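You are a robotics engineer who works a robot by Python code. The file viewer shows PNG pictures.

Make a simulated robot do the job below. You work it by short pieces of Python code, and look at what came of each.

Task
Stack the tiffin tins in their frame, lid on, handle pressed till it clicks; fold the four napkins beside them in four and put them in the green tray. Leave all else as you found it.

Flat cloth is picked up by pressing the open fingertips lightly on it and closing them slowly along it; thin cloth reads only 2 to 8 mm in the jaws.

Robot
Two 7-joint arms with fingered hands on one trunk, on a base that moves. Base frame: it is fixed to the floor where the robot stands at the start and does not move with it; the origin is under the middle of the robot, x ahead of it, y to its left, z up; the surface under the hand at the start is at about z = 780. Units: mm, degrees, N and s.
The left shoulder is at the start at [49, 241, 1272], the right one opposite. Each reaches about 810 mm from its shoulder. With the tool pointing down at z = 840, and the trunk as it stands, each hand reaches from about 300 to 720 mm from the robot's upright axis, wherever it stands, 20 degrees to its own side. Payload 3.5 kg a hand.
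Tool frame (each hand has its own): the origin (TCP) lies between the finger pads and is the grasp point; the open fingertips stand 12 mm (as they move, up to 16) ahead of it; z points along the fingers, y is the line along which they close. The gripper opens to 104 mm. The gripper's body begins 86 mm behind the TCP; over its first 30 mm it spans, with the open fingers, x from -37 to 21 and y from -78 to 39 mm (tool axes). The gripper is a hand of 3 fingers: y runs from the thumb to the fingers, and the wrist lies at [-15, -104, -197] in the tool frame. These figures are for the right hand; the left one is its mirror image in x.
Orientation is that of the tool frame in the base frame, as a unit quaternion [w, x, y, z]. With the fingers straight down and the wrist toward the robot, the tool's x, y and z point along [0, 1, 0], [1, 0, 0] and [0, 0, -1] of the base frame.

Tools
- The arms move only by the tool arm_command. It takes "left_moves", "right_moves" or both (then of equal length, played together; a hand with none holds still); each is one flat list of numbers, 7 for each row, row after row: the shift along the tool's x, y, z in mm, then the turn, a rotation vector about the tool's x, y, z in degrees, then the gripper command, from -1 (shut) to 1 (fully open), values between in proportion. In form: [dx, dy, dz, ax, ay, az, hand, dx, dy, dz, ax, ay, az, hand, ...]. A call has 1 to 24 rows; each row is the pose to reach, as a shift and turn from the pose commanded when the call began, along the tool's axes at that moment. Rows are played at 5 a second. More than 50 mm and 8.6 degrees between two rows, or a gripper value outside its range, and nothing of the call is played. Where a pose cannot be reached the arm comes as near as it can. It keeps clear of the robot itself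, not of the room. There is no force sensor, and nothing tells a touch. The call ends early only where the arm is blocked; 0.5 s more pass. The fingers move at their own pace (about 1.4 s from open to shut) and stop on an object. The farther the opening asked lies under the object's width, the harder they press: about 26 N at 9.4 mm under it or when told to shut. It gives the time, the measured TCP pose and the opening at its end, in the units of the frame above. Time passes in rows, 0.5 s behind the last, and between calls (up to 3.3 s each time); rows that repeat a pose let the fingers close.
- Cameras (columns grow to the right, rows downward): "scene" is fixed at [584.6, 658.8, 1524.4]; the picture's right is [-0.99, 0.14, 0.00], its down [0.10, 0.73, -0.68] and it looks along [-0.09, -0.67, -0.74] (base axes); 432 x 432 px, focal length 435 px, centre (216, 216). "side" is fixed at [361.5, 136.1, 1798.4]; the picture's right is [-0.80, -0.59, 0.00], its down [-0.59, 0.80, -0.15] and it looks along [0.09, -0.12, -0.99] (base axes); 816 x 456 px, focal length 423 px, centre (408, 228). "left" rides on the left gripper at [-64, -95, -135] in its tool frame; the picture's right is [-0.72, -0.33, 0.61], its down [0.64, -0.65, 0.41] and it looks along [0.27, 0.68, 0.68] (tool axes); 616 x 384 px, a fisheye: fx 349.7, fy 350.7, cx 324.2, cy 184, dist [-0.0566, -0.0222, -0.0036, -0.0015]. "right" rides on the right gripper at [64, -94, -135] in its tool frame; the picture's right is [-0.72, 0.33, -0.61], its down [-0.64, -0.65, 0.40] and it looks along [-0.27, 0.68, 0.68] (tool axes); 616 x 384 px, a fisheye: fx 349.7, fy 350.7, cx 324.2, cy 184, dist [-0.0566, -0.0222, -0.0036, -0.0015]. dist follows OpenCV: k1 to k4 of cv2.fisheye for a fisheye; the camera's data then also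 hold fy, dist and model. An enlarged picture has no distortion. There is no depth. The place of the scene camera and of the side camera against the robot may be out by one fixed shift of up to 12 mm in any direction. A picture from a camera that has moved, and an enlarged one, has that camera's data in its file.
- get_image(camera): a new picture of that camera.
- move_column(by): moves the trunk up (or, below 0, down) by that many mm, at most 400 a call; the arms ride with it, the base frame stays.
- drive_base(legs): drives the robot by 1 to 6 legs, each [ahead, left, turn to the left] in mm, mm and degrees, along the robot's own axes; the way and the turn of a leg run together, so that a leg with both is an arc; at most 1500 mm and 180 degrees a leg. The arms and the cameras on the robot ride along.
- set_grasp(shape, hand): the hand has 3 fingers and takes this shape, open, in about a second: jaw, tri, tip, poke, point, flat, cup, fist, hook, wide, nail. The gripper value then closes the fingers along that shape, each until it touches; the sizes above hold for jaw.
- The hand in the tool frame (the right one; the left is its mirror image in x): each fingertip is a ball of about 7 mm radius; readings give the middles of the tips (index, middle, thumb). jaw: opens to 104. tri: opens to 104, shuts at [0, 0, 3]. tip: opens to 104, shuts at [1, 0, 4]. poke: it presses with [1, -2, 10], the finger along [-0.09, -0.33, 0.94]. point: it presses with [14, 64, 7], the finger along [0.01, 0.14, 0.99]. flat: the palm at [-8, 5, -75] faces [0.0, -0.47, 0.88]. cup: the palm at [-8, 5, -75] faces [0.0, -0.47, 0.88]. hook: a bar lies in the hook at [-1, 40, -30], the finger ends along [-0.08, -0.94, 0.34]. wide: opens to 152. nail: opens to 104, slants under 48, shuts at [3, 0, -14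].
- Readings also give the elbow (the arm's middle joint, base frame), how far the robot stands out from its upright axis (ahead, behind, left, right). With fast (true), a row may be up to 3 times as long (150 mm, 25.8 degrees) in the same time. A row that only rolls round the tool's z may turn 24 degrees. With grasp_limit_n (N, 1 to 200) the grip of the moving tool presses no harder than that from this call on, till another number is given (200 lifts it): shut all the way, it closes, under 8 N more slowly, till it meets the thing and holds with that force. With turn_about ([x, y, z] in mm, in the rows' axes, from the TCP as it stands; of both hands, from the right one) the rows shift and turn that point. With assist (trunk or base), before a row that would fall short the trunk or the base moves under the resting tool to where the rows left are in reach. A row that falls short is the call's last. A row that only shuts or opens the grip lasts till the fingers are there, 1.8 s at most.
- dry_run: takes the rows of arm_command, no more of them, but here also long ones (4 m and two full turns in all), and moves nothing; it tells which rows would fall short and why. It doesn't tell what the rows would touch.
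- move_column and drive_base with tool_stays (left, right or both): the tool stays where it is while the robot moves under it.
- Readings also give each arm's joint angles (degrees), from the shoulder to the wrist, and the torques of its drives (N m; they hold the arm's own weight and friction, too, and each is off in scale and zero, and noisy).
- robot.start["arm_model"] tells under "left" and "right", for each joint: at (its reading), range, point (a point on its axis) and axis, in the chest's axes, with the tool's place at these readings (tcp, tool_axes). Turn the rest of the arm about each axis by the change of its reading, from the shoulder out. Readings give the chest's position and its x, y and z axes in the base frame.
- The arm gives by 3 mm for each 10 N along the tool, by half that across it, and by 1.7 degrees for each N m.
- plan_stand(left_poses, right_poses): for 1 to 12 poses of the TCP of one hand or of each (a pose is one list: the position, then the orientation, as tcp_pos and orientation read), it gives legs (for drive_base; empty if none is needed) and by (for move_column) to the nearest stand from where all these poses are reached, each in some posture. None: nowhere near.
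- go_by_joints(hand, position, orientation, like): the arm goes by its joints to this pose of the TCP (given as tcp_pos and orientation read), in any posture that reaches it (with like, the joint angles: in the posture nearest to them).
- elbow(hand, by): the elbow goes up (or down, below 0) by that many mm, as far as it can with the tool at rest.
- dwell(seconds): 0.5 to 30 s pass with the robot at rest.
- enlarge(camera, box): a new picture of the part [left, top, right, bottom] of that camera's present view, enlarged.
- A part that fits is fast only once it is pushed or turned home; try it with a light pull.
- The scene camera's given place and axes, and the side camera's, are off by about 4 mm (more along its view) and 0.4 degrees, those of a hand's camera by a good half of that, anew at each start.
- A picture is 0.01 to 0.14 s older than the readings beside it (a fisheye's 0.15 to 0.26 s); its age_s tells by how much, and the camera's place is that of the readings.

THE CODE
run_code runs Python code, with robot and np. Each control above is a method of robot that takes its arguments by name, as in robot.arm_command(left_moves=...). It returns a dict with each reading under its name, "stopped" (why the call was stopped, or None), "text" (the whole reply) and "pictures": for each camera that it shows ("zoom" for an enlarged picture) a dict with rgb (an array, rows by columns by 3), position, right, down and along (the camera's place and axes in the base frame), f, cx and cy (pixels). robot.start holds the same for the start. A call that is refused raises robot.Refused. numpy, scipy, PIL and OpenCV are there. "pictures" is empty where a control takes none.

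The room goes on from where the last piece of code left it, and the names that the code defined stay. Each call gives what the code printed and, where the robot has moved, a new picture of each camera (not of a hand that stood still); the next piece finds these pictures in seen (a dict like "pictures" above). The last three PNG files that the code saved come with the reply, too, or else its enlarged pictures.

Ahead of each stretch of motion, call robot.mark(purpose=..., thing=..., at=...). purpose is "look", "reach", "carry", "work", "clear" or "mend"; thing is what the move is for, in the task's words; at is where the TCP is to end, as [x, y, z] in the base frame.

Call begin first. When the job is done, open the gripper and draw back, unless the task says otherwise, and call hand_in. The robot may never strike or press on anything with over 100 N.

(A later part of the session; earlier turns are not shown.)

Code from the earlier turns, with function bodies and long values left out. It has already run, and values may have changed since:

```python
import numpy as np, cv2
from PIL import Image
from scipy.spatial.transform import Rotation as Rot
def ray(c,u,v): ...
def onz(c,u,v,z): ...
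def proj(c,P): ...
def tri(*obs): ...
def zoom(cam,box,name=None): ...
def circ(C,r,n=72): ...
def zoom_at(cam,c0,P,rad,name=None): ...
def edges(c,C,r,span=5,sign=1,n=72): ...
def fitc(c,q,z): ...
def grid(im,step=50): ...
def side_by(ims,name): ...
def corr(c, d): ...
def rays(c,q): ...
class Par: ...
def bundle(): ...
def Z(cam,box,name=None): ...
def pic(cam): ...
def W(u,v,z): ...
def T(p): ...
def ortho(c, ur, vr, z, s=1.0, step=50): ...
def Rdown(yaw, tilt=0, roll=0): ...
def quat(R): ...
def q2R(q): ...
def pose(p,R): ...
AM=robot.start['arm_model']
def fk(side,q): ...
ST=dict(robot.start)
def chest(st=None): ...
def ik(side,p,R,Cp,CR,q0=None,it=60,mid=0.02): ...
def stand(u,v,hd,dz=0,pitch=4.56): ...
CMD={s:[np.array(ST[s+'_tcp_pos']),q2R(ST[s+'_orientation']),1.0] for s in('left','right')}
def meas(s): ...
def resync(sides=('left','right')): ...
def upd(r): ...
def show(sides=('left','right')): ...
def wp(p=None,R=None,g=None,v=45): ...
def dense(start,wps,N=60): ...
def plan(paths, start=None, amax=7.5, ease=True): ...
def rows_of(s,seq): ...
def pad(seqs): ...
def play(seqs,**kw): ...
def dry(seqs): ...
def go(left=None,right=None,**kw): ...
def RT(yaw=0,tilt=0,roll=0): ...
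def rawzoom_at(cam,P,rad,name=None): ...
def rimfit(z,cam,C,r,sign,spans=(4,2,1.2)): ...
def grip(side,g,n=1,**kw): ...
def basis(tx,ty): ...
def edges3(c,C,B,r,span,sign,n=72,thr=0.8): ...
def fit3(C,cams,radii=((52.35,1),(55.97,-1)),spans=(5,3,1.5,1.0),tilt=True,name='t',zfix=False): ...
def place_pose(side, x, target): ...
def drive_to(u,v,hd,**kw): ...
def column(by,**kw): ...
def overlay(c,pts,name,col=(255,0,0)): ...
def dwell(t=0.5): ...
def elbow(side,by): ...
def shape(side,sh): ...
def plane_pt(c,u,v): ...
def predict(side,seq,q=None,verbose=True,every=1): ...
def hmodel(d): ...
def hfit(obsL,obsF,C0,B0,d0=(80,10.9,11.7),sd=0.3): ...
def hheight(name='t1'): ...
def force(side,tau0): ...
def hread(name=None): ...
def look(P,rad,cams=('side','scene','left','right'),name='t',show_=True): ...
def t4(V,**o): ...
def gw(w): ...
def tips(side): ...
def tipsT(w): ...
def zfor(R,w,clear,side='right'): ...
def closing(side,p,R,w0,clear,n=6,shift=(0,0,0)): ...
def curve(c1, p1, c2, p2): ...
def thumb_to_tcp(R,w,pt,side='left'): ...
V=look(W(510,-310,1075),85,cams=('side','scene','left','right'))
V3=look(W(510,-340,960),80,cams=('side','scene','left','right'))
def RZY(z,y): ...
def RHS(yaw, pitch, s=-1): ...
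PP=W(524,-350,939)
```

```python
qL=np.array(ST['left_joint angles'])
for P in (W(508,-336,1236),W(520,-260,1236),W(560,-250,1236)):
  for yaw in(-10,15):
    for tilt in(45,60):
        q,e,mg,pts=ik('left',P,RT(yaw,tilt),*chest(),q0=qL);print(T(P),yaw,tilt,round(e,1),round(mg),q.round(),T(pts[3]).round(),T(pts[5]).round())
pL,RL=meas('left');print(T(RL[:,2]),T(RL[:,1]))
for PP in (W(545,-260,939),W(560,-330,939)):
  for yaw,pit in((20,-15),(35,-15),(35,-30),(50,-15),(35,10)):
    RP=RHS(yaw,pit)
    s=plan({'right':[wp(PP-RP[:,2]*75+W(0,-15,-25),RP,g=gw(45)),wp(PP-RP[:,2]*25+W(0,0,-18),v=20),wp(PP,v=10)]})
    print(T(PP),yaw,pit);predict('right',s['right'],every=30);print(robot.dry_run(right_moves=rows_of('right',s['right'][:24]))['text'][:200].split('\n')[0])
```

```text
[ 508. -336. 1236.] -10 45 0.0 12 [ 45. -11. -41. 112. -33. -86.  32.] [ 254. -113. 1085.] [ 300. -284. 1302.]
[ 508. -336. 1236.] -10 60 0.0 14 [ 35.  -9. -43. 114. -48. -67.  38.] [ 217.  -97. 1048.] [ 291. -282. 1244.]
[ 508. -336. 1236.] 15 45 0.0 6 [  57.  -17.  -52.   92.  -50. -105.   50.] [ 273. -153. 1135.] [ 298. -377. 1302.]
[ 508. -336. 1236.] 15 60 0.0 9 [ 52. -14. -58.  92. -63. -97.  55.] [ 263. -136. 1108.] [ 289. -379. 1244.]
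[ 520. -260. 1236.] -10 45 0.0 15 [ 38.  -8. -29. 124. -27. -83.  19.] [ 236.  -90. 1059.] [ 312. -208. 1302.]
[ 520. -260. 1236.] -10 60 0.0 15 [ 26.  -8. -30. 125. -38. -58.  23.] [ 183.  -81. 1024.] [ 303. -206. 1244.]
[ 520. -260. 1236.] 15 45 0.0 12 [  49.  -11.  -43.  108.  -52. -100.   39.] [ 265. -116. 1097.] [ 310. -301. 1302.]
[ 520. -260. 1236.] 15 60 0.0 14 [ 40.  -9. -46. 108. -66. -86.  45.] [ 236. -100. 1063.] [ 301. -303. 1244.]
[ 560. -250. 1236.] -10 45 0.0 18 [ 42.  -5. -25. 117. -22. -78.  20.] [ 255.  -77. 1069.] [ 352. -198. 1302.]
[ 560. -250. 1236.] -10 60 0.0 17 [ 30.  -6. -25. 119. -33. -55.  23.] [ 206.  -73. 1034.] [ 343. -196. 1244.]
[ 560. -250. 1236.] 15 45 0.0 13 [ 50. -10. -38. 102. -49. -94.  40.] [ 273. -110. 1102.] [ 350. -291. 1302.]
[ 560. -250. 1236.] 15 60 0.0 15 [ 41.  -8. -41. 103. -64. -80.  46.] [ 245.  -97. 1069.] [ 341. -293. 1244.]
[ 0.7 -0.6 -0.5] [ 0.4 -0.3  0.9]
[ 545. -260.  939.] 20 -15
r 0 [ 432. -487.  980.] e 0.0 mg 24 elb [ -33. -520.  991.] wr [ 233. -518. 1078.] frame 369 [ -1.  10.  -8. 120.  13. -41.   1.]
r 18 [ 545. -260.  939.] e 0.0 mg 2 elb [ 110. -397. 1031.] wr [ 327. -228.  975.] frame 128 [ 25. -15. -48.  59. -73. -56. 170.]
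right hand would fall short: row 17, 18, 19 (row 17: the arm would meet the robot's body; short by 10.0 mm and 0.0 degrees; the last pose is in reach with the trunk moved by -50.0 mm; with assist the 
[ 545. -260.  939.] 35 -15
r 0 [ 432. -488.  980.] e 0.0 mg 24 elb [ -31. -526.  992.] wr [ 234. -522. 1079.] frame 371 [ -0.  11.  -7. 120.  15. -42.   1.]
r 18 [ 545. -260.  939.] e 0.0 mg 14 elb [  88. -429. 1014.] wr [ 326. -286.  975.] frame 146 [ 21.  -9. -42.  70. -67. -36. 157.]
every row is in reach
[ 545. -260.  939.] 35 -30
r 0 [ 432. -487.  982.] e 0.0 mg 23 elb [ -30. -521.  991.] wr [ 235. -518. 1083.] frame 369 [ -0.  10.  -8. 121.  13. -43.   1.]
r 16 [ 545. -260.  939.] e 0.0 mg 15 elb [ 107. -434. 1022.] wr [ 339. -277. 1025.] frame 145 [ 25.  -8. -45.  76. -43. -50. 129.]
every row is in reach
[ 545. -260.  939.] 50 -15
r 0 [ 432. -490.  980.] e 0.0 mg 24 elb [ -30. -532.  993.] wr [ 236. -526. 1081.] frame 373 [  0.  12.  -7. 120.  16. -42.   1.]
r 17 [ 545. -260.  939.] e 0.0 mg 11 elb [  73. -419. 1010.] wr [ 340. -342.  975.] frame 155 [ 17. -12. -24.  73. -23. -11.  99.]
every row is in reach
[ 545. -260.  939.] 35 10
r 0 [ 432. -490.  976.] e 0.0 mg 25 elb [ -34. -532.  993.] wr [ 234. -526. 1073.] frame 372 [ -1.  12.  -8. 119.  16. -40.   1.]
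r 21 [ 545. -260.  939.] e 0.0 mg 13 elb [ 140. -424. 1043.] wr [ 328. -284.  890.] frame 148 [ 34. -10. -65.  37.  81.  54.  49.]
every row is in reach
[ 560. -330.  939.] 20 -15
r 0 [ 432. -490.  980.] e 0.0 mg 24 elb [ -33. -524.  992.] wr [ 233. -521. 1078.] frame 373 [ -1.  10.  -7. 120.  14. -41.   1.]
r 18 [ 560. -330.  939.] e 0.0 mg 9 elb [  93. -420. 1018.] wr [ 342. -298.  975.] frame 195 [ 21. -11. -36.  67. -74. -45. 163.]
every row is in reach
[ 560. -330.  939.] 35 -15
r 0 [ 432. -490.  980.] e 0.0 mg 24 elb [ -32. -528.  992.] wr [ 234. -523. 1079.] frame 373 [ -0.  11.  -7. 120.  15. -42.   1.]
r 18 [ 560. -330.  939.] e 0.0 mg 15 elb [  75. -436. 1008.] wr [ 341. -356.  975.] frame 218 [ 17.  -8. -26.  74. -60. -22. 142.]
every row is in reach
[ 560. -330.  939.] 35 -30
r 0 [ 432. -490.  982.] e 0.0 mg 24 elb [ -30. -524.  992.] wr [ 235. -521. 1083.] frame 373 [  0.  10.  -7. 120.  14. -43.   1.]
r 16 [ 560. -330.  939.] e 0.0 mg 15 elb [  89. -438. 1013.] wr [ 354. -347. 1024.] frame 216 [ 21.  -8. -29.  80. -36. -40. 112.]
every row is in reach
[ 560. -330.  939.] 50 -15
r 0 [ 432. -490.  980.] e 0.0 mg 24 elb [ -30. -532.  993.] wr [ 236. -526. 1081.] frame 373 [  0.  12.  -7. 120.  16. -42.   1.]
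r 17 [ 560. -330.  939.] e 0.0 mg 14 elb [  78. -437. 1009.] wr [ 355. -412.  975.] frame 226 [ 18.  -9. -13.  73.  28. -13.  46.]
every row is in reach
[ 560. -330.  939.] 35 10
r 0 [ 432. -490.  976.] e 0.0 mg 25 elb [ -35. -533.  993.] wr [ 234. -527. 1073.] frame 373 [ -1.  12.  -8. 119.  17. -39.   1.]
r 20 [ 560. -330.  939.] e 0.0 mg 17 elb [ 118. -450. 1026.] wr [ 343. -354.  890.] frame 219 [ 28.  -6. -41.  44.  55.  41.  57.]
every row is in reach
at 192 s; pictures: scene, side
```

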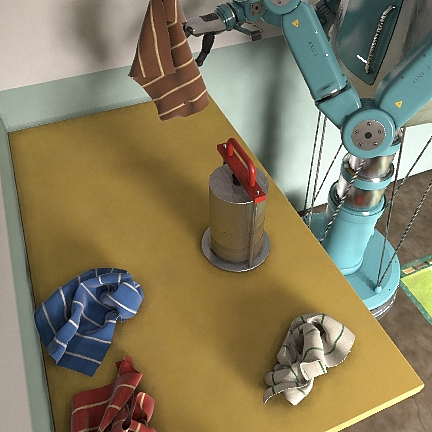

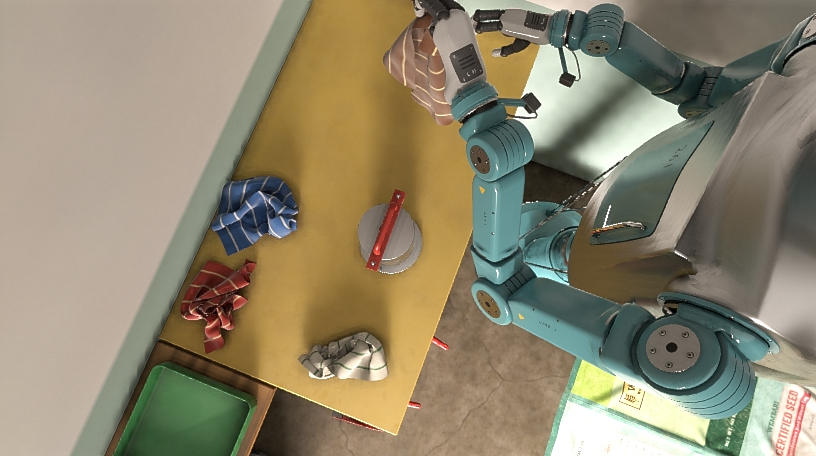

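```python
pL,RL,_=CMD['left']
Rz=lambda a:Rot.from_euler('z',a,degrees=True).as_matrix()
RP=RHS(33,-10)
sL=plan({'left':[wp(W(535,-315,1236),Rz(50)@RL,v=12)]},amax=4.5)
sR=plan({'right':[wp(W(470,-390,905),RP,g=gw(45))]})
r=dry({**sL,**sR});predict('right',sR['right'],every=6)
if 'every row' in r['text']:
    robot.mark(purpose='reach',thing='brown napkin corner',at=list(W(555,-315,939)))
    play({**sL,**sR});dwell(3);show()
    V=look(W(540,-315,965),85)
```

```text
13 rows: every row is in reach
left fingertips at the last pose, as now bent (base frame): [[608.0, -167.0, 1242.0], [601.0, -151.0, 1242.0], [598.0, -166.0, 1231.0]]
right fingertips at the last pose, as now bent (base frame): [[587.0, -275.0, 910.0], [585.0, -277.0, 893.0], [530.0, -226.0, 904.0]]
r 0 [ 434. -485.  978.] e 0.0 mg 25 elb [ -31. -524.  992.] wr [ 236. -519. 1076.] frame 368 [ -0.  10.  -8. 119.  14. -41.   1.]
r 6 [ 453. -436.  940.] e 0.0 mg 17 elb [ -37. -435.  990.] wr [ 240. -477.  995.] frame 316 [ -4.  -6.  -3. 105.  25. -21.  14.]
r 12 [ 470. -390.  905.] e 0.0 mg 10 elb [ -22. -401.  996.] wr [ 248. -410.  924.] frame 269 [ -3. -13.  -7.  86.  32.   2.  38.]
left uvz [ 534.8 -314.5 1235.9] err [-0.2  0.5 -0.1] rot [-0.1  0.1 -0.1] w 9.0 q [ 56.  -3. -60.  99. -50. -96.  58.] elb [ 295.  -88. 1118.]
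right uvz [ 469.9 -390.   904.7] err [-0.1 -0.  -0.3] rot [-0.   0.1 -0.1] w 44.7 q [  1.   2. -25.  86. -85. -18. 172.] elb [ -17. -474.  987.]
t 200.2 base [ -27.6 -231.3] 4.3 chest [  -2.5 -232.6 1291.4] stopped None
views ['side', 'scene', 'right']
at 200 s; pictures: scene, right, left, side, t_f.png, t_h.png
```

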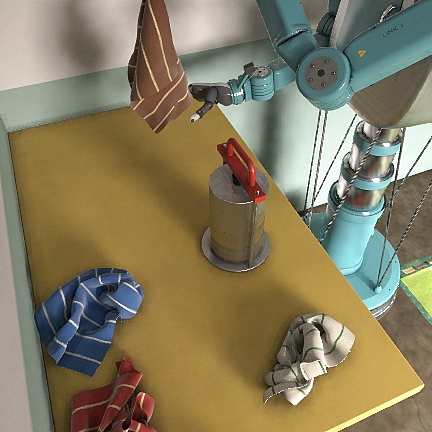

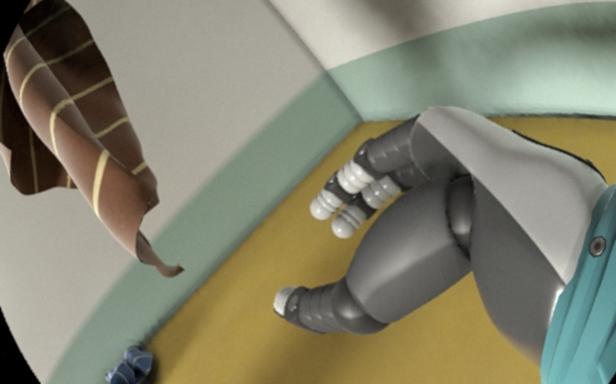

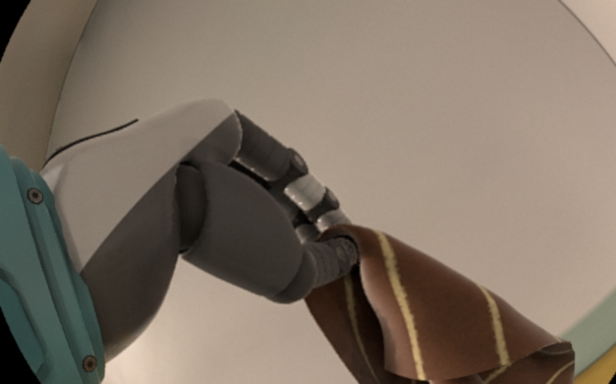

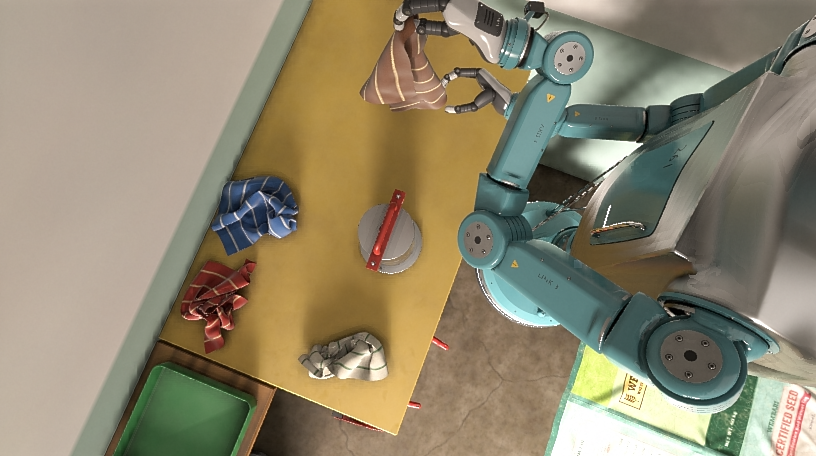

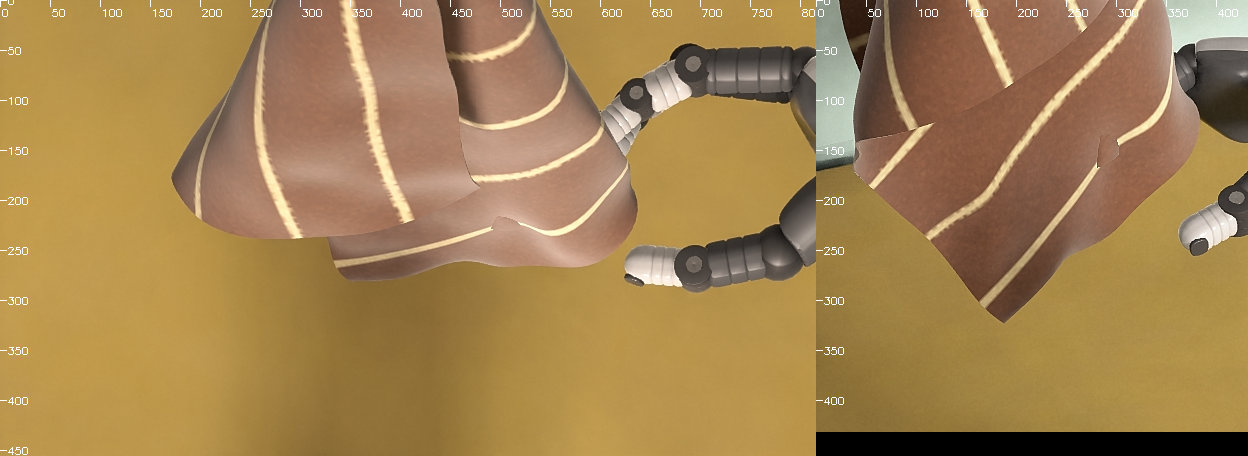

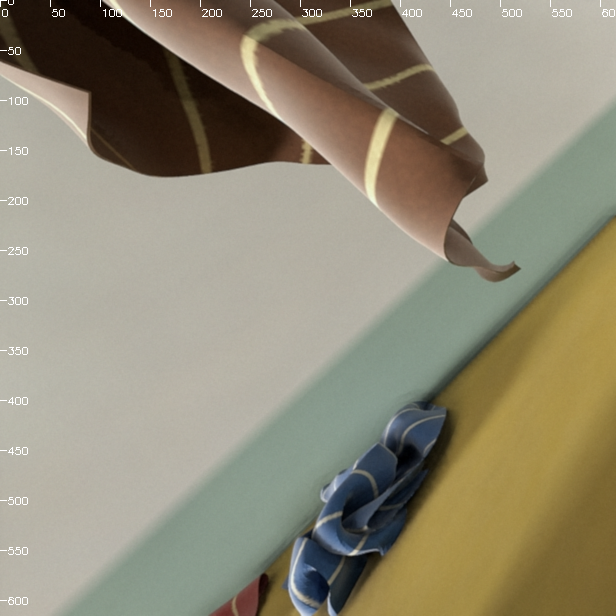

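```python
tp=t4(V,scene=(188,323),right=(520,269));print('tip',tp)
print('s6',t4(V,scene=(166,303),side=(335,263)),'s5',t4(V,scene=(113,238),right=(305,163)))
curve(V['scene'],[(215,295),(250,255),(290,235),(340,190),(378,140)],V['side'],[(350,280),(400,276),(460,261),(510,266),(570,267),(615,250),(637,215)])
print('poke',t4(V,scene=(292,153),side=(505,224)))
```

```text
tip (array([ 557.6, -317.7,  920.8]), array([1.9, 1.9]))
s6 (array([ 568. , -304.1,  941.3]), array([0.1, 0.1])) s5 (array([ 594.9, -275.5, 1018.8]), array([17.7, 17.7]))
(215, 295) [ 546.4 -308.6  936. ] 0.1
(250, 255) [ 528.  -316.1  945.5] 0.1
(290, 235) [ 507.8 -325.3  943.9] 0.1
(340, 190) [ 484.7 -326.   959.2] 0.0
(378, 140) [ 464.9 -332.5  974.1] 0.0
poke (array([ 504.5, -325.6,  982.2]), array([0.4, 0.4]))
at 200 s; pictures: none, as the robot has not moved
```

```python
RP=RHS(30,-10);PP=W(552,-311,945)
s=plan({'right':[wp(PP-RP[:,2]*22+W(0,0,-38),RP,v=30),wp(PP,v=12)]})
r=dry(s)
if 'every row' in r['text']:
    play(s);show(['right']);print(tips('right'))
    V=look(PP,60)
```

```text
8 rows: right hand would fall short: row 2, 3, 4, 5, 6, 7, 8 (row 2: joint 7 at its end (1 is at the shoulder); short by 27.0 mm and 1.0 degrees; another posture of the arm reaches the last pose; with assist the robot looks for a place from which the rows are in reach)
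right fingertips at the last pose, as now bent (base frame): [[639.0, -173.0, 950.0], [637.0, -175.0, 933.0], [595.0, -133.0, 944.0]]
at 200 s; pictures: scene, side
```

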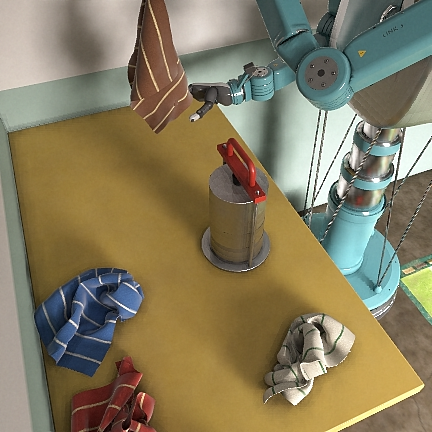

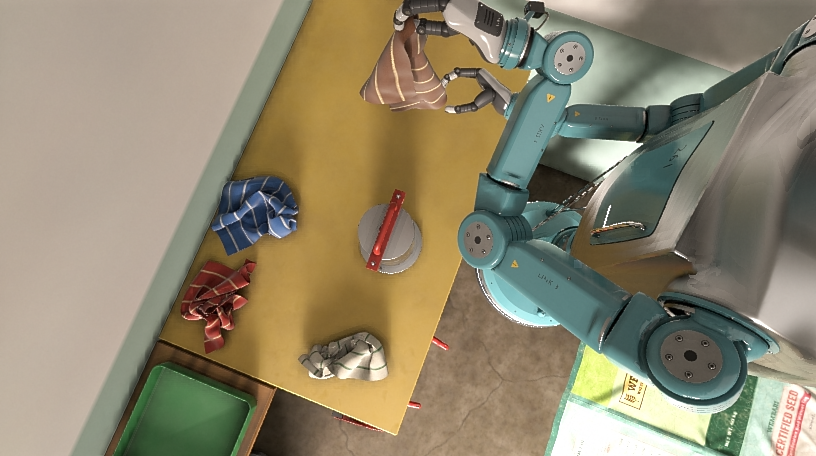

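```python
def rollz(R,a): return R@Rot.from_euler('z',a,degrees=True).as_matrix()
def dry1(seqs):
    seqs=pad(seqs);n=len(next(iter(seqs.values())));ii=np.unique(np.linspace(0,n-1,min(n,24)).round().astype(int))
    t=robot.dry_run(**{s+'_moves':rows_of(s,[v[i] for i in ii]) for s,v in seqs.items()})['text'].split('\n')[0];print(n,t[:220]);return 'every row' in t
for pit,ro in((-18,0),(-12,-12),(-18,-12)):
    RP=rollz(RHS(30,pit),ro);print(pit,ro,T(RP[:,1]).round(2).tolist())
    s=plan({'right':[wp(PP-RP[:,2]*22+W(0,0,-38),RP,v=30),wp(PP,v=12)]});dry1(s);predict('right',s['right'],every=3)
```

```text
-18 0 [0.5, -0.87, 0.0]
8 every row is in reach
r 0 [ 480. -377.  905.] e 0.0 mg 12 elb [ -13. -425.  991.] wr [ 258. -394.  931.] frame 257 [ -0.  -8. -16.  85. -84. -11. 160.]
r 3 [ 535. -321.  914.] e 0.0 mg 14 elb [  58. -427. 1003.] wr [ 316. -327.  961.] frame 203 [ 14.  -9. -31.  74. -69. -31. 150.]
r 6 [ 550. -312.  940.] e 0.0 mg 15 elb [  77. -433. 1009.] wr [ 331. -318.  987.] frame 193 [ 18.  -8. -35.  75. -62. -36. 146.]
r 7 [ 552. -311.  945.] e 0.0 mg 15 elb [  80. -434. 1010.] wr [ 333. -317.  992.] frame 192 [ 19.  -8. -35.  76. -60. -37. 145.]
-12 -12 [0.53, -0.83, 0.2]
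8 right hand would fall short: row 1, 2, 3, 4, 5, 6 (row 1: joint 7 at its end (1 is at the shoulder); short by 11.0 mm and 2.0 degrees; another posture of the arm reaches the last pose; with assist the robot looks for a p
r 0 [ 480. -377.  905.] e 2.4 mg 0 elb [  -7. -459.  988.] wr [ 258. -395.  925.] frame 256 [  2.  -1. -24.  84. -90. -18. 172.]
r 3 [ 535. -321.  912.] e 9.4 mg 0 elb [  68. -454. 1003.] wr [ 311. -335.  931.] frame 204 [ 17.  -4. -39.  68. -90. -33. 172.]
r 6 [ 550. -312.  940.] e 0.9 mg 0 elb [  82. -447. 1009.] wr [ 327. -326.  946.] frame 196 [ 20.  -5. -39.  67. -90. -33. 172.]
r 7 [ 552. -311.  945.] e 0.0 mg 1 elb [  83. -445. 1009.] wr [ 329. -326.  950.] frame 195 [ 20.  -6. -38.  68. -90. -33. 171.]
-18 -12 [0.54, -0.81, 0.2]
8 every row is in reach
r 0 [ 480. -377.  905.] e 0.0 mg 3 elb [  -9. -451.  988.] wr [ 258. -396.  926.] frame 257 [  2.  -3. -22.  84. -89. -16. 169.]
r 3 [ 535. -321.  914.] e 0.0 mg 11 elb [  57. -429. 1002.] wr [ 313. -335.  940.] frame 204 [ 14.  -8. -30.  70. -90. -26. 161.]
r 6 [ 550. -312.  940.] e 0.0 mg 15 elb [  73. -432. 1007.] wr [ 328. -326.  966.] frame 195 [ 17.  -8. -33.  72. -79. -29. 152.]
r 7 [ 552. -311.  945.] e 0.0 mg 15 elb [  75. -433. 1008.] wr [ 330. -325.  971.] frame 195 [ 18.  -8. -33.  72. -77. -30. 150.]
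at 200 s; pictures: scene, side
```

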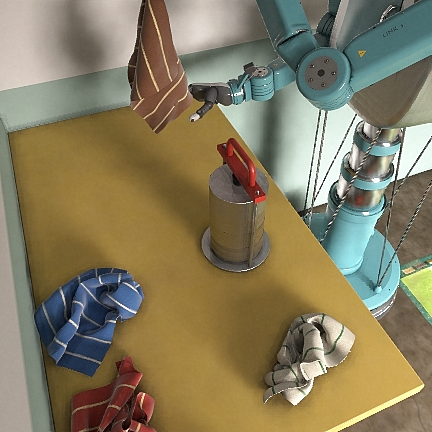

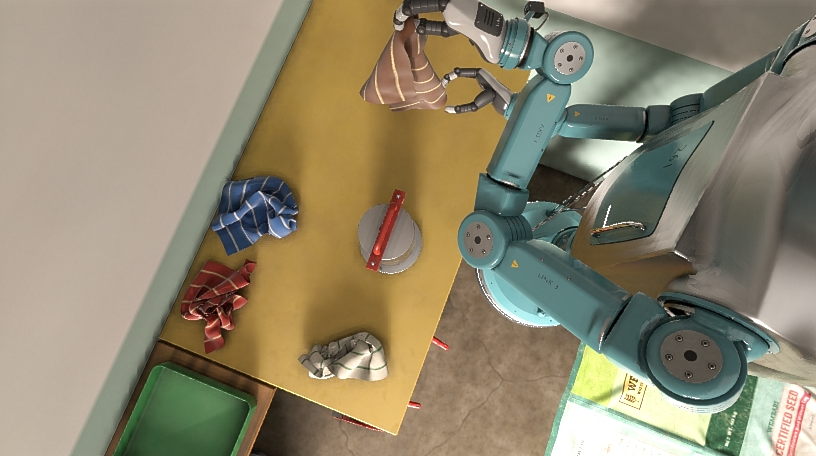

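```python
RP=RHS(30,-17)
s=plan({'right':[wp(PP-RP[:,2]*15+W(0,0,-38),RP,v=30),wp(PP,v=12)]})
if dry1(s):
    play(s);show(['right']);print(tips('right'))
    V=look(PP,65)
```

```text
8 every row is in reach
right uvz [ 552.3 -311.1  944.3] err [ 0.3 -0.1 -0.7] rot [ 0.1 -0.1  0.1] w 44.7 q [ 24.  -2. -46.  75. -57. -43. 155.] elb [  97. -466. 1014.]
t 202.0 base [ -27.6 -231.3] 4.3 chest [  -2.5 -232.6 1291.6] stopped None
[[ 571.9 -333.7  948.4]
 [ 567.4 -336.3  932.5]
 [ 539.3 -284.2  942.9]]
views ['side', 'scene', 'right']
at 202 s; pictures: scene, right, side, t_f.png, t_h.png
```

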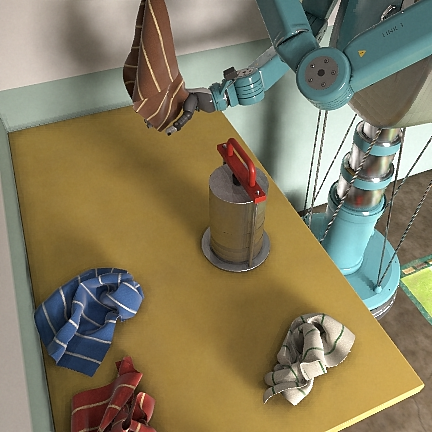

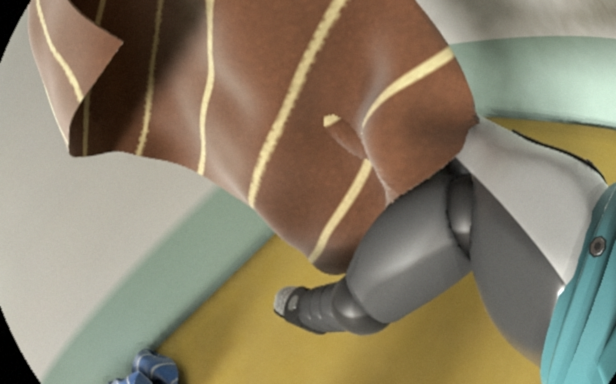

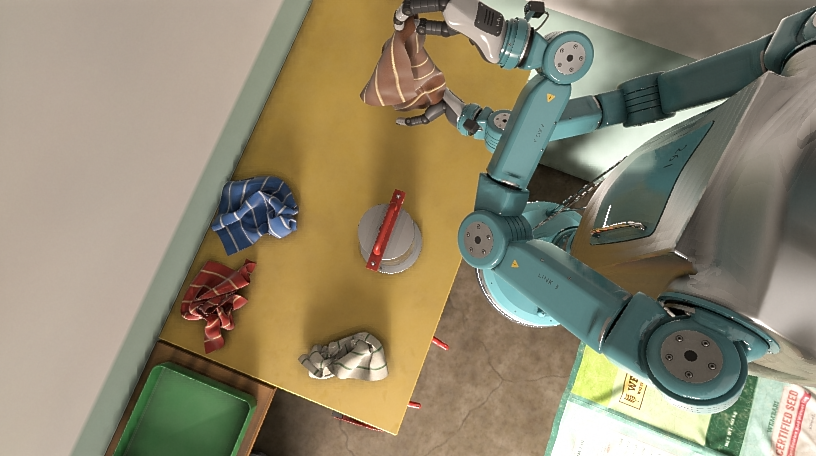

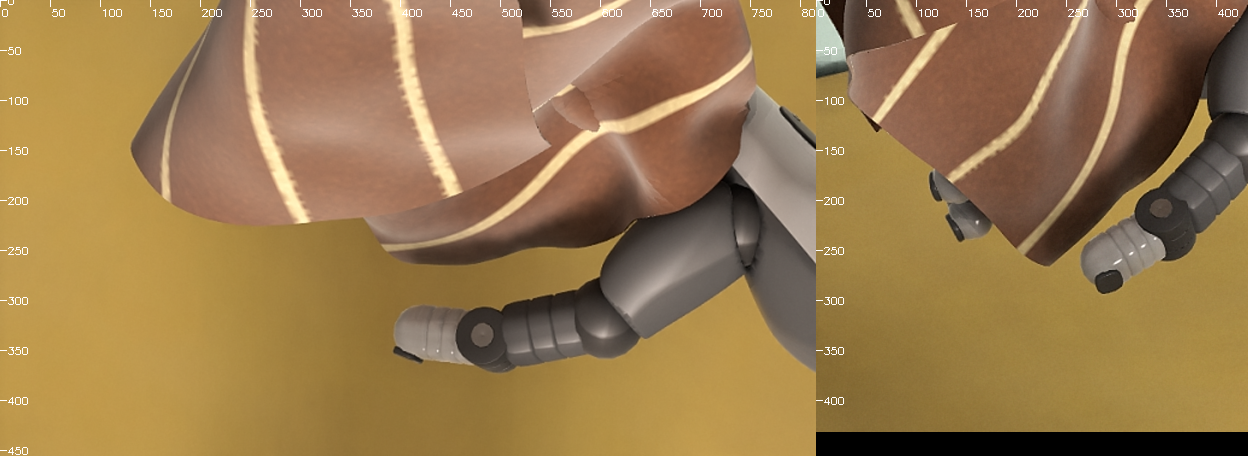

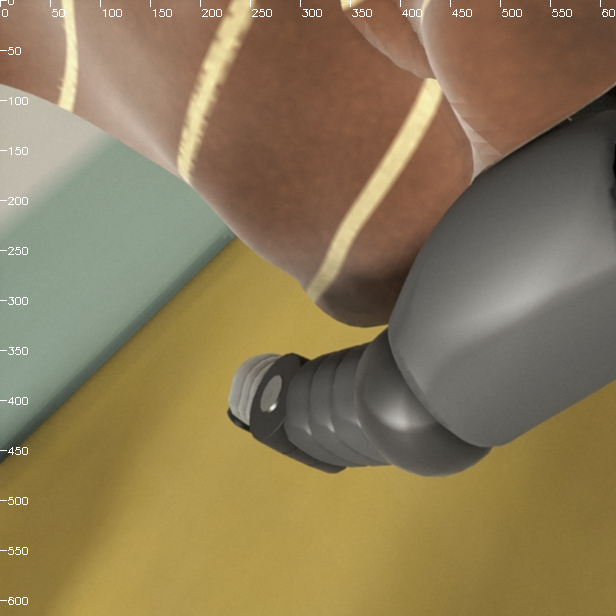

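```python
s6=t4(V,scene=(203,250),side=(383,247),right=(312,300));print('s6',s6)
print('s5',t4(V,scene=(127,177),right=(186,180)))
curve(V['scene'],[(230,266),(255,240),(290,205),(330,175)],V['side'],[(400,261),(450,265),(520,250),(590,245),(640,218)])
```

```text
s6 (array([ 559.2, -308.1,  937.3]), array([1.2, 0.7, 1.3]))
s5 (array([ 580.6, -305.8,  973.5]), array([0.4, 0.4]))
(230, 266) [ 550.8 -310.4  928.6] 0.1
(255, 240) [ 542.3 -308.9  937.2] 0.0
(290, 205) [ 528.7 -313.7  943.5] 0.0
(330, 175) [ 512.4 -322.3  944.7] 0.0
at 202 s; pictures: none, as the robot has not moved
```

```python
p,R,_=CMD['right']
s=[(p+W(-3.5,-1,1)*min(1,i/2),R,gw(45*(1-i/5))) for i in range(1,6)];s.append(s[-1])
play({'right':s},grasp_limit_n=12);show(['right']);print(ST['right_fingertips'])
V=look(PP,55)
```

```text
right uvz [ 549.  -311.7  945.8] err [ 0.5  0.3 -0.2] rot [ 0.2 -0.3  0.1] w 4.5 q [ 23.  -1. -46.  76. -57. -44. 154.] elb [  94. -468. 1013.]
t 205.7 base [ -27.6 -231.3] 4.3 chest [  -2.5 -232.6 1291.6] stopped None
[[5.9, 7.8, 2.6], [-10.6, 6.1, 1.9], [0.1, -4.5, 1.1]]
views ['side', 'scene', 'right']
at 207 s; pictures: scene, right, side, t_f.png, t_h.png
```

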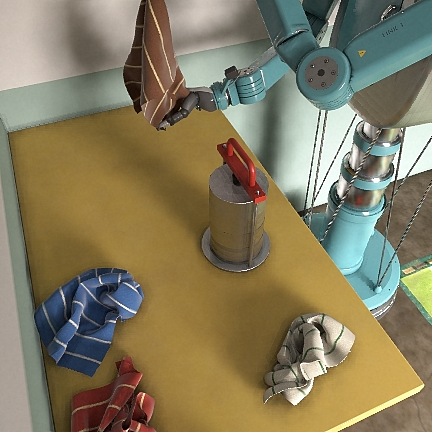

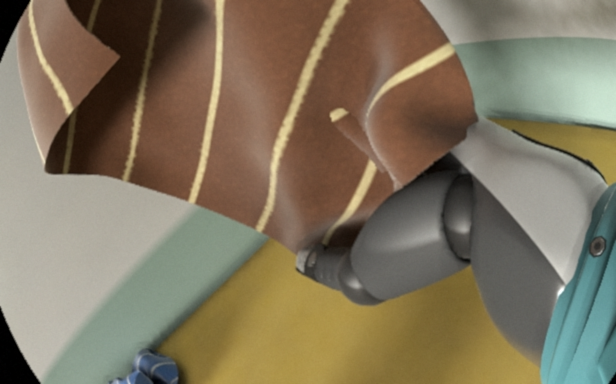

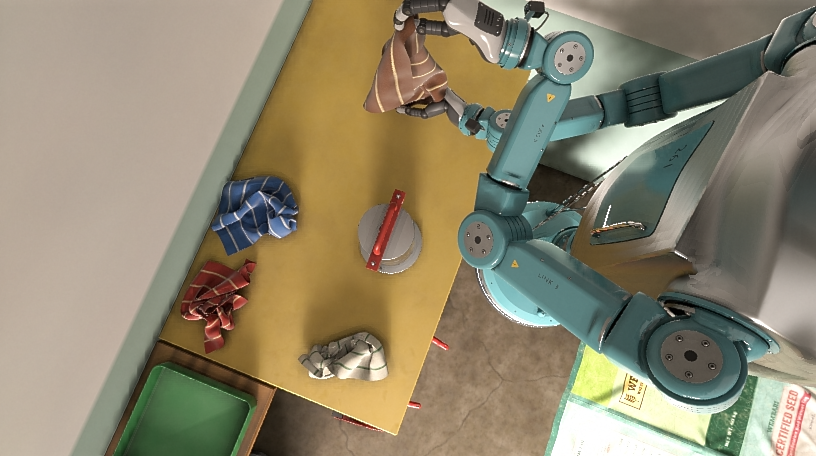

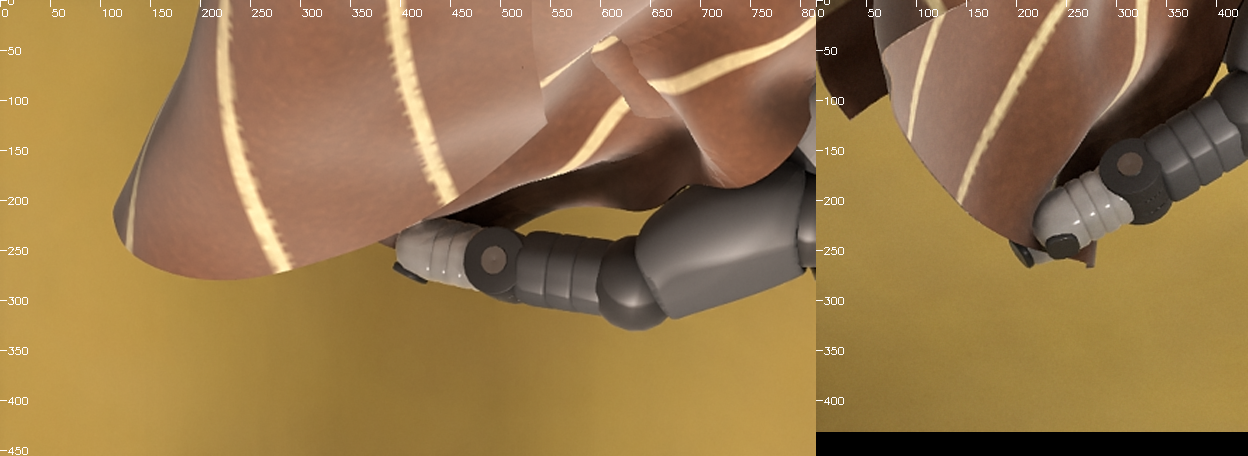

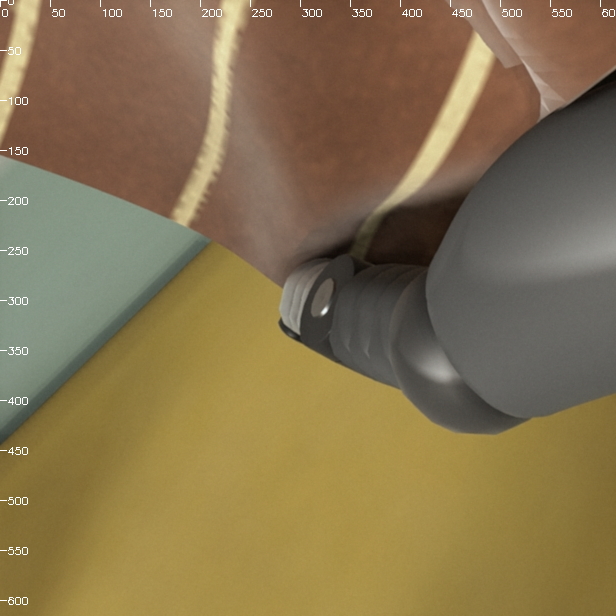

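```python
RR=rollz(RT(5,55),-10);print(T(RR[:,0]).round(2).tolist())
s=plan({'right':[wp(W(540,-385,1010),Rot.from_matrix([CMD['right'][1],RR]).mean().as_matrix(),v=30),wp(W(530,-455,1150),RR,v=30)],
        'left':[wp(W(538,-270,1215),RT(-10,60),v=30),wp(W(540,-255,1160),RT(-25,55),v=30)]})
print([round(np.linalg.norm(a[0]-b[0])) for a,b in zip(s['left'],s['right'])])
predict('right',s['right'],every=4);predict('left',s['left'],every=8)
if dry1(s):
    robot.mark(purpose='work',thing='brown napkin',at=list(W(530,-455,1150)))
    play(s);show();print(ST['stands out'])
    V=look(W(535,-355,1040),190)
```

```text
[-0.19, 0.97, -0.14]
[287, 280, 272, 263, 253, 244, 235, 225, 214, 205, 198, 195, 197, 200]
r 0 [ 548. -319.  949.] e 0.0 mg 21 elb [  93. -477. 1013.] wr [ 328. -326.  990.] frame 201 [ 24.   0. -47.  78. -57. -44. 151.]
r 4 [ 543. -364.  985.] e 0.0 mg 37 elb [  95. -547. 1024.] wr [ 322. -383. 1016.] frame 248 [ 28.  14. -52.  89. -52. -44. 129.]
r 8 [ 537. -407. 1044.] e 0.0 mg 42 elb [ 107. -626. 1066.] wr [ 318. -442. 1070.] frame 295 [ 37.  29. -58. 102. -42. -43. 105.]
r 12 [ 531. -450. 1137.] e 0.0 mg 30 elb [ 119. -700. 1155.] wr [ 315. -500. 1167.] frame 358 [ 55.  45. -67. 114. -23. -41.  79.]
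r 13 [ 530. -455. 1150.] e 0.0 mg 29 elb [ 120. -707. 1169.] wr [ 315. -507. 1181.] frame 367 [ 58.  47. -68. 115. -20. -40.  76.]
l 0 [ 535. -310. 1235.] e 0.0 mg 21 elb [ 297.  -77. 1114.] wr [ 312. -324. 1245.] frame 163 [ 55.  -1. -60. 102. -49. -94.  57.]
l 8 [ 539. -263. 1202.] e 0.0 mg 23 elb [ 286.   60. 1095.] wr [ 327. -190. 1213.] frame 173 [ 47.  24. -55. 121. -30. -70.  62.]
l 13 [ 540. -255. 1160.] e 0.0 mg 23 elb [ 273.  108. 1101.] wr [ 346. -148. 1188.] frame 172 [ 45.  33. -54. 121. -21. -56.  65.]
14 every row is in reach
STOPPED time: 209.0
left_tcp_pos: [588.8, -112.9, 1205.9]
left_orientation: [0.348, 0.607, 0.621, 0.352]
left_width: 9.0
left_shape: jaw
left_fingertips: [[-5.6, 8.6, 2.2], [10.3, 8.9, 3.3], [-0.3, -5.1, 1.3]]
left_joint angles: [48.4, 23.1, -55.6, 120.9, -30.5, -72.1, 62.2]
left_joint torques: [9.84, -0.81, 4.88, 3.22, -0.72, 0.36, 0.01]
left_elbow: [265.0, 129.0, 1097.0]
right_tcp_pos: [622.6, -244.2, 1034.2]
right_orientation: [0.1, 0.604, 0.638, 0.467]
right_width: 1.8
right_shape: jaw
right_fingertips: [[6.6, 5.1, 3.7], [-10.1, 4.6, 2.8], [0.1, -4.5, 1.1]]
right_joint angles: [34.4, 26.6, -56.7, 100.0, -44.4, -43.2, 108.0]
right_joint torques: [14.97, 2.29, 5.12, 4.89, -0.72, 0.14, 0.04]
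right_elbow: [261.0, -565.0, 1056.0]
left joints allow a turn about the tool's z of: [320.0, -90.0]
right joints allow a turn about the tool's z of: [100.0, -50.0]
trunk travel left (down, up): [-385.0, 369
left uvz [ 538.6 -263.3 1205.9] err [0. 0. 0.] rot [0. 0. 0.] w 9.0 q [ 48.  23. -56. 121. -30. -72.  62.] elb [ 290.   55. 1097.]
right uvz [ 536.8 -398.9 1034.2] err [0. 0. 0.] rot [0. 0. 0.] w 1.8 q [ 34.  27. -57. 100. -44. -43. 108.] elb [ 104. -614. 1056.]
t 209.0 base [ -27.6 -231.3] 4.3 chest [  -2.9 -231.4 1291.4] stopped stopped in row 10 (right hand): the arm was blocked; the commanded pose is now the measured one
[610.0, 240.0, 410.0, 430.0]
views ['side', 'scene', 'left', 'right']
at 213 s; pictures: scene, right, left, side, t_f.png, t_h.png
```

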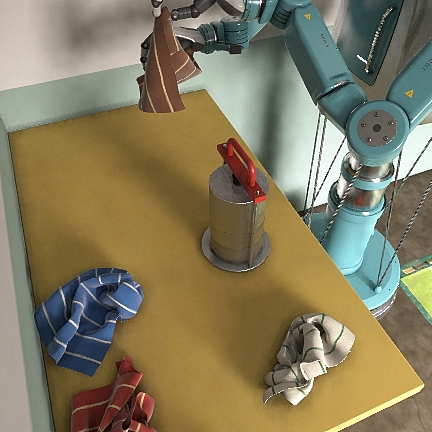

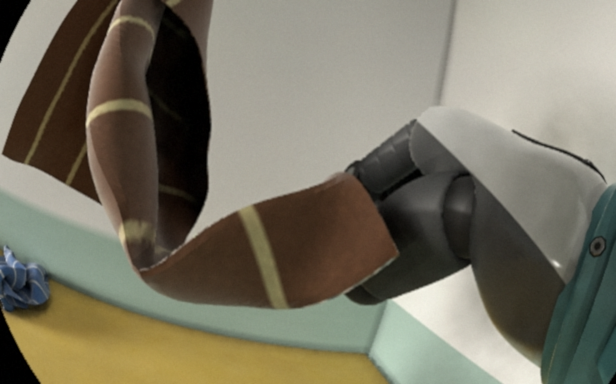

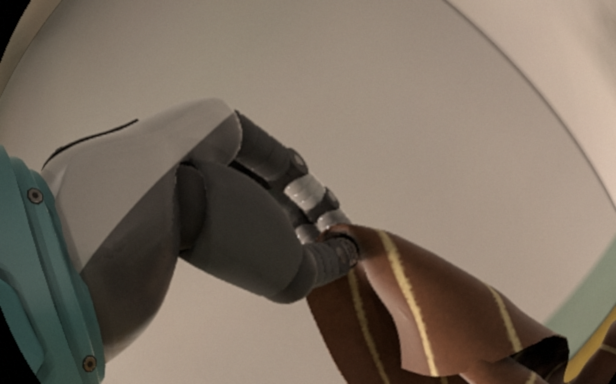

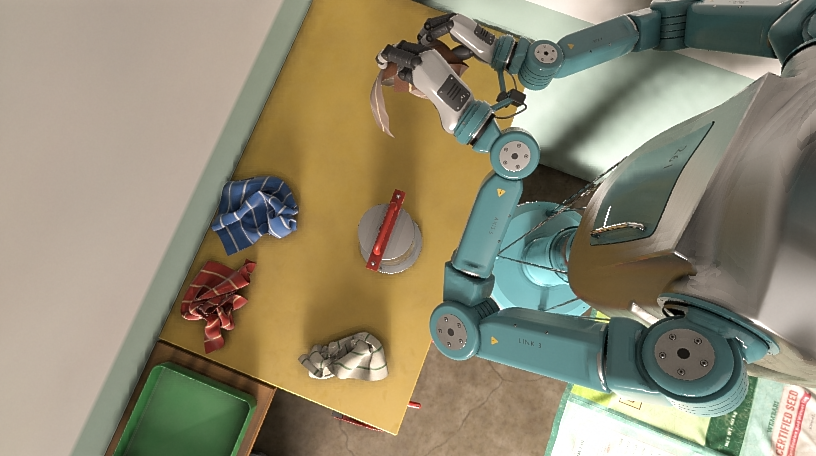

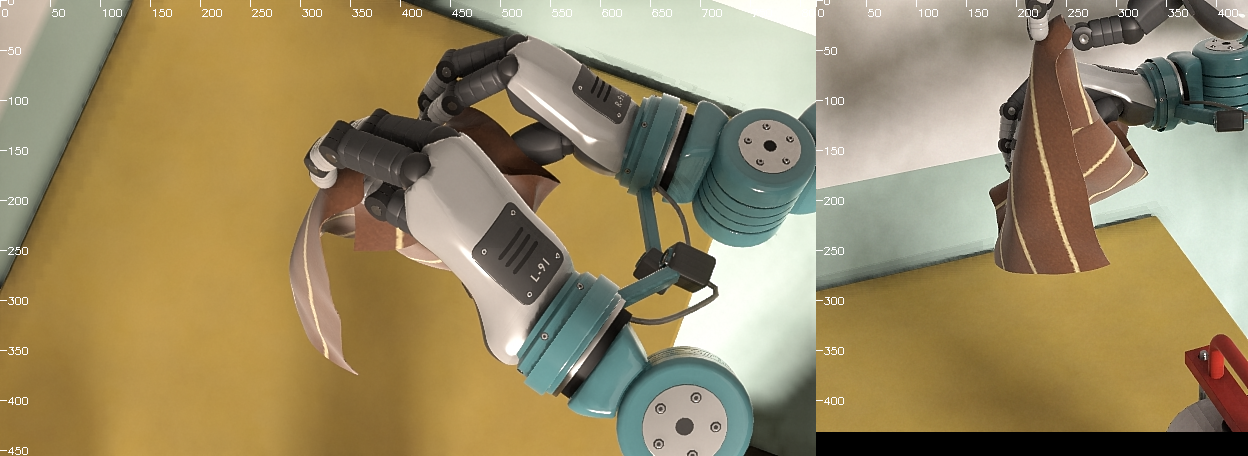

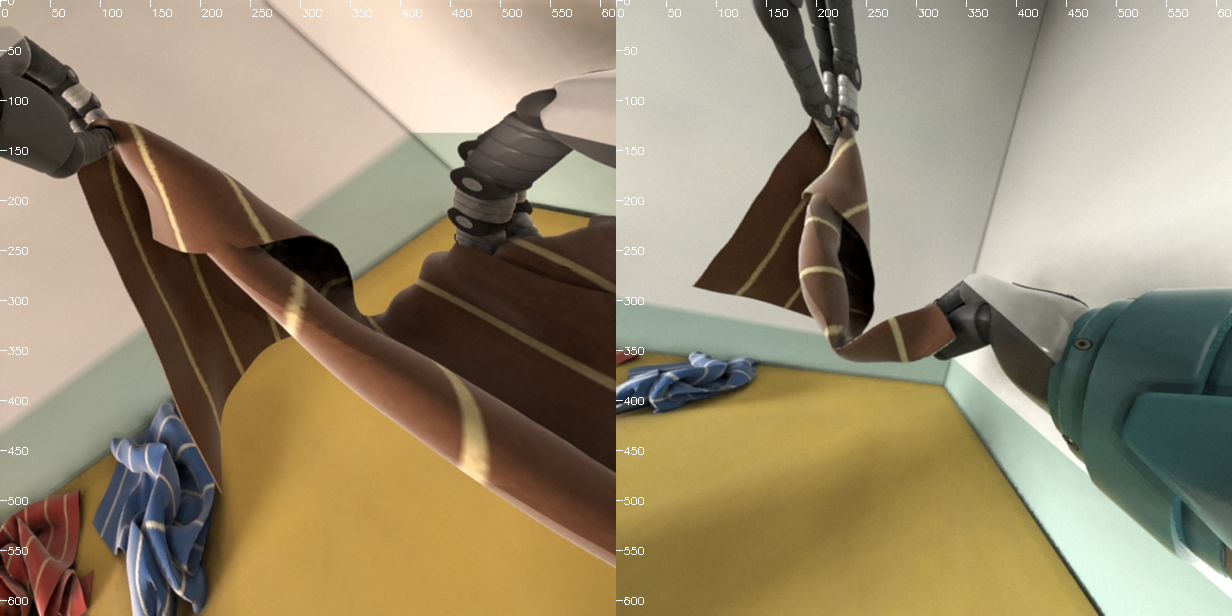

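```python
show(['left','right'])
```

```text
left uvz [ 538.6 -263.3 1205.9] err [0. 0. 0.] rot [0. 0. 0.] w 9.0 q [ 48.  23. -56. 121. -30. -72.  62.] elb [ 290.   55. 1097.]
right uvz [ 536.8 -398.9 1034.2] err [0. 0. 0.] rot [0. 0. 0.] w 1.8 q [ 34.  27. -57. 100. -44. -43. 108.] elb [ 104. -614. 1056.]
t 209.0 base [ -27.6 -231.3] 4.3 chest [  -2.9 -231.4 1291.4] stopped stopped in row 10 (right hand): the arm was blocked; the commanded pose is now the measured one
at 213 s; pictures: none, as the robot has not moved
```

```python
print(AM['right']['range'])
print(AM['left']['range'])
Image.fromarray(pic('side')['rgb']).resize((1632,912)).save('a_side.png')
Image.fromarray(pic('scene')['rgb']).resize((864,864)).save('a_scene.png')
V=look(W(540,-330,1080),260,name='t')
```

```text
[[-66.0, 170.0], [-23.0, 147.0], [-147.0, 147.0], [2.0, 144.0], [-164.0, 164.0], [-115.0, 115.0], [-172.0, 172.0]]
[[-66.0, 170.0], [-23.0, 147.0], [-147.0, 147.0], [2.0, 144.0], [-164.0, 164.0], [-115.0, 115.0], [-172.0, 172.0]]
views ['side', 'scene', 'left', 'right']
at 213 s; pictures: a_scene.png, t_f.png, t_h.png
```

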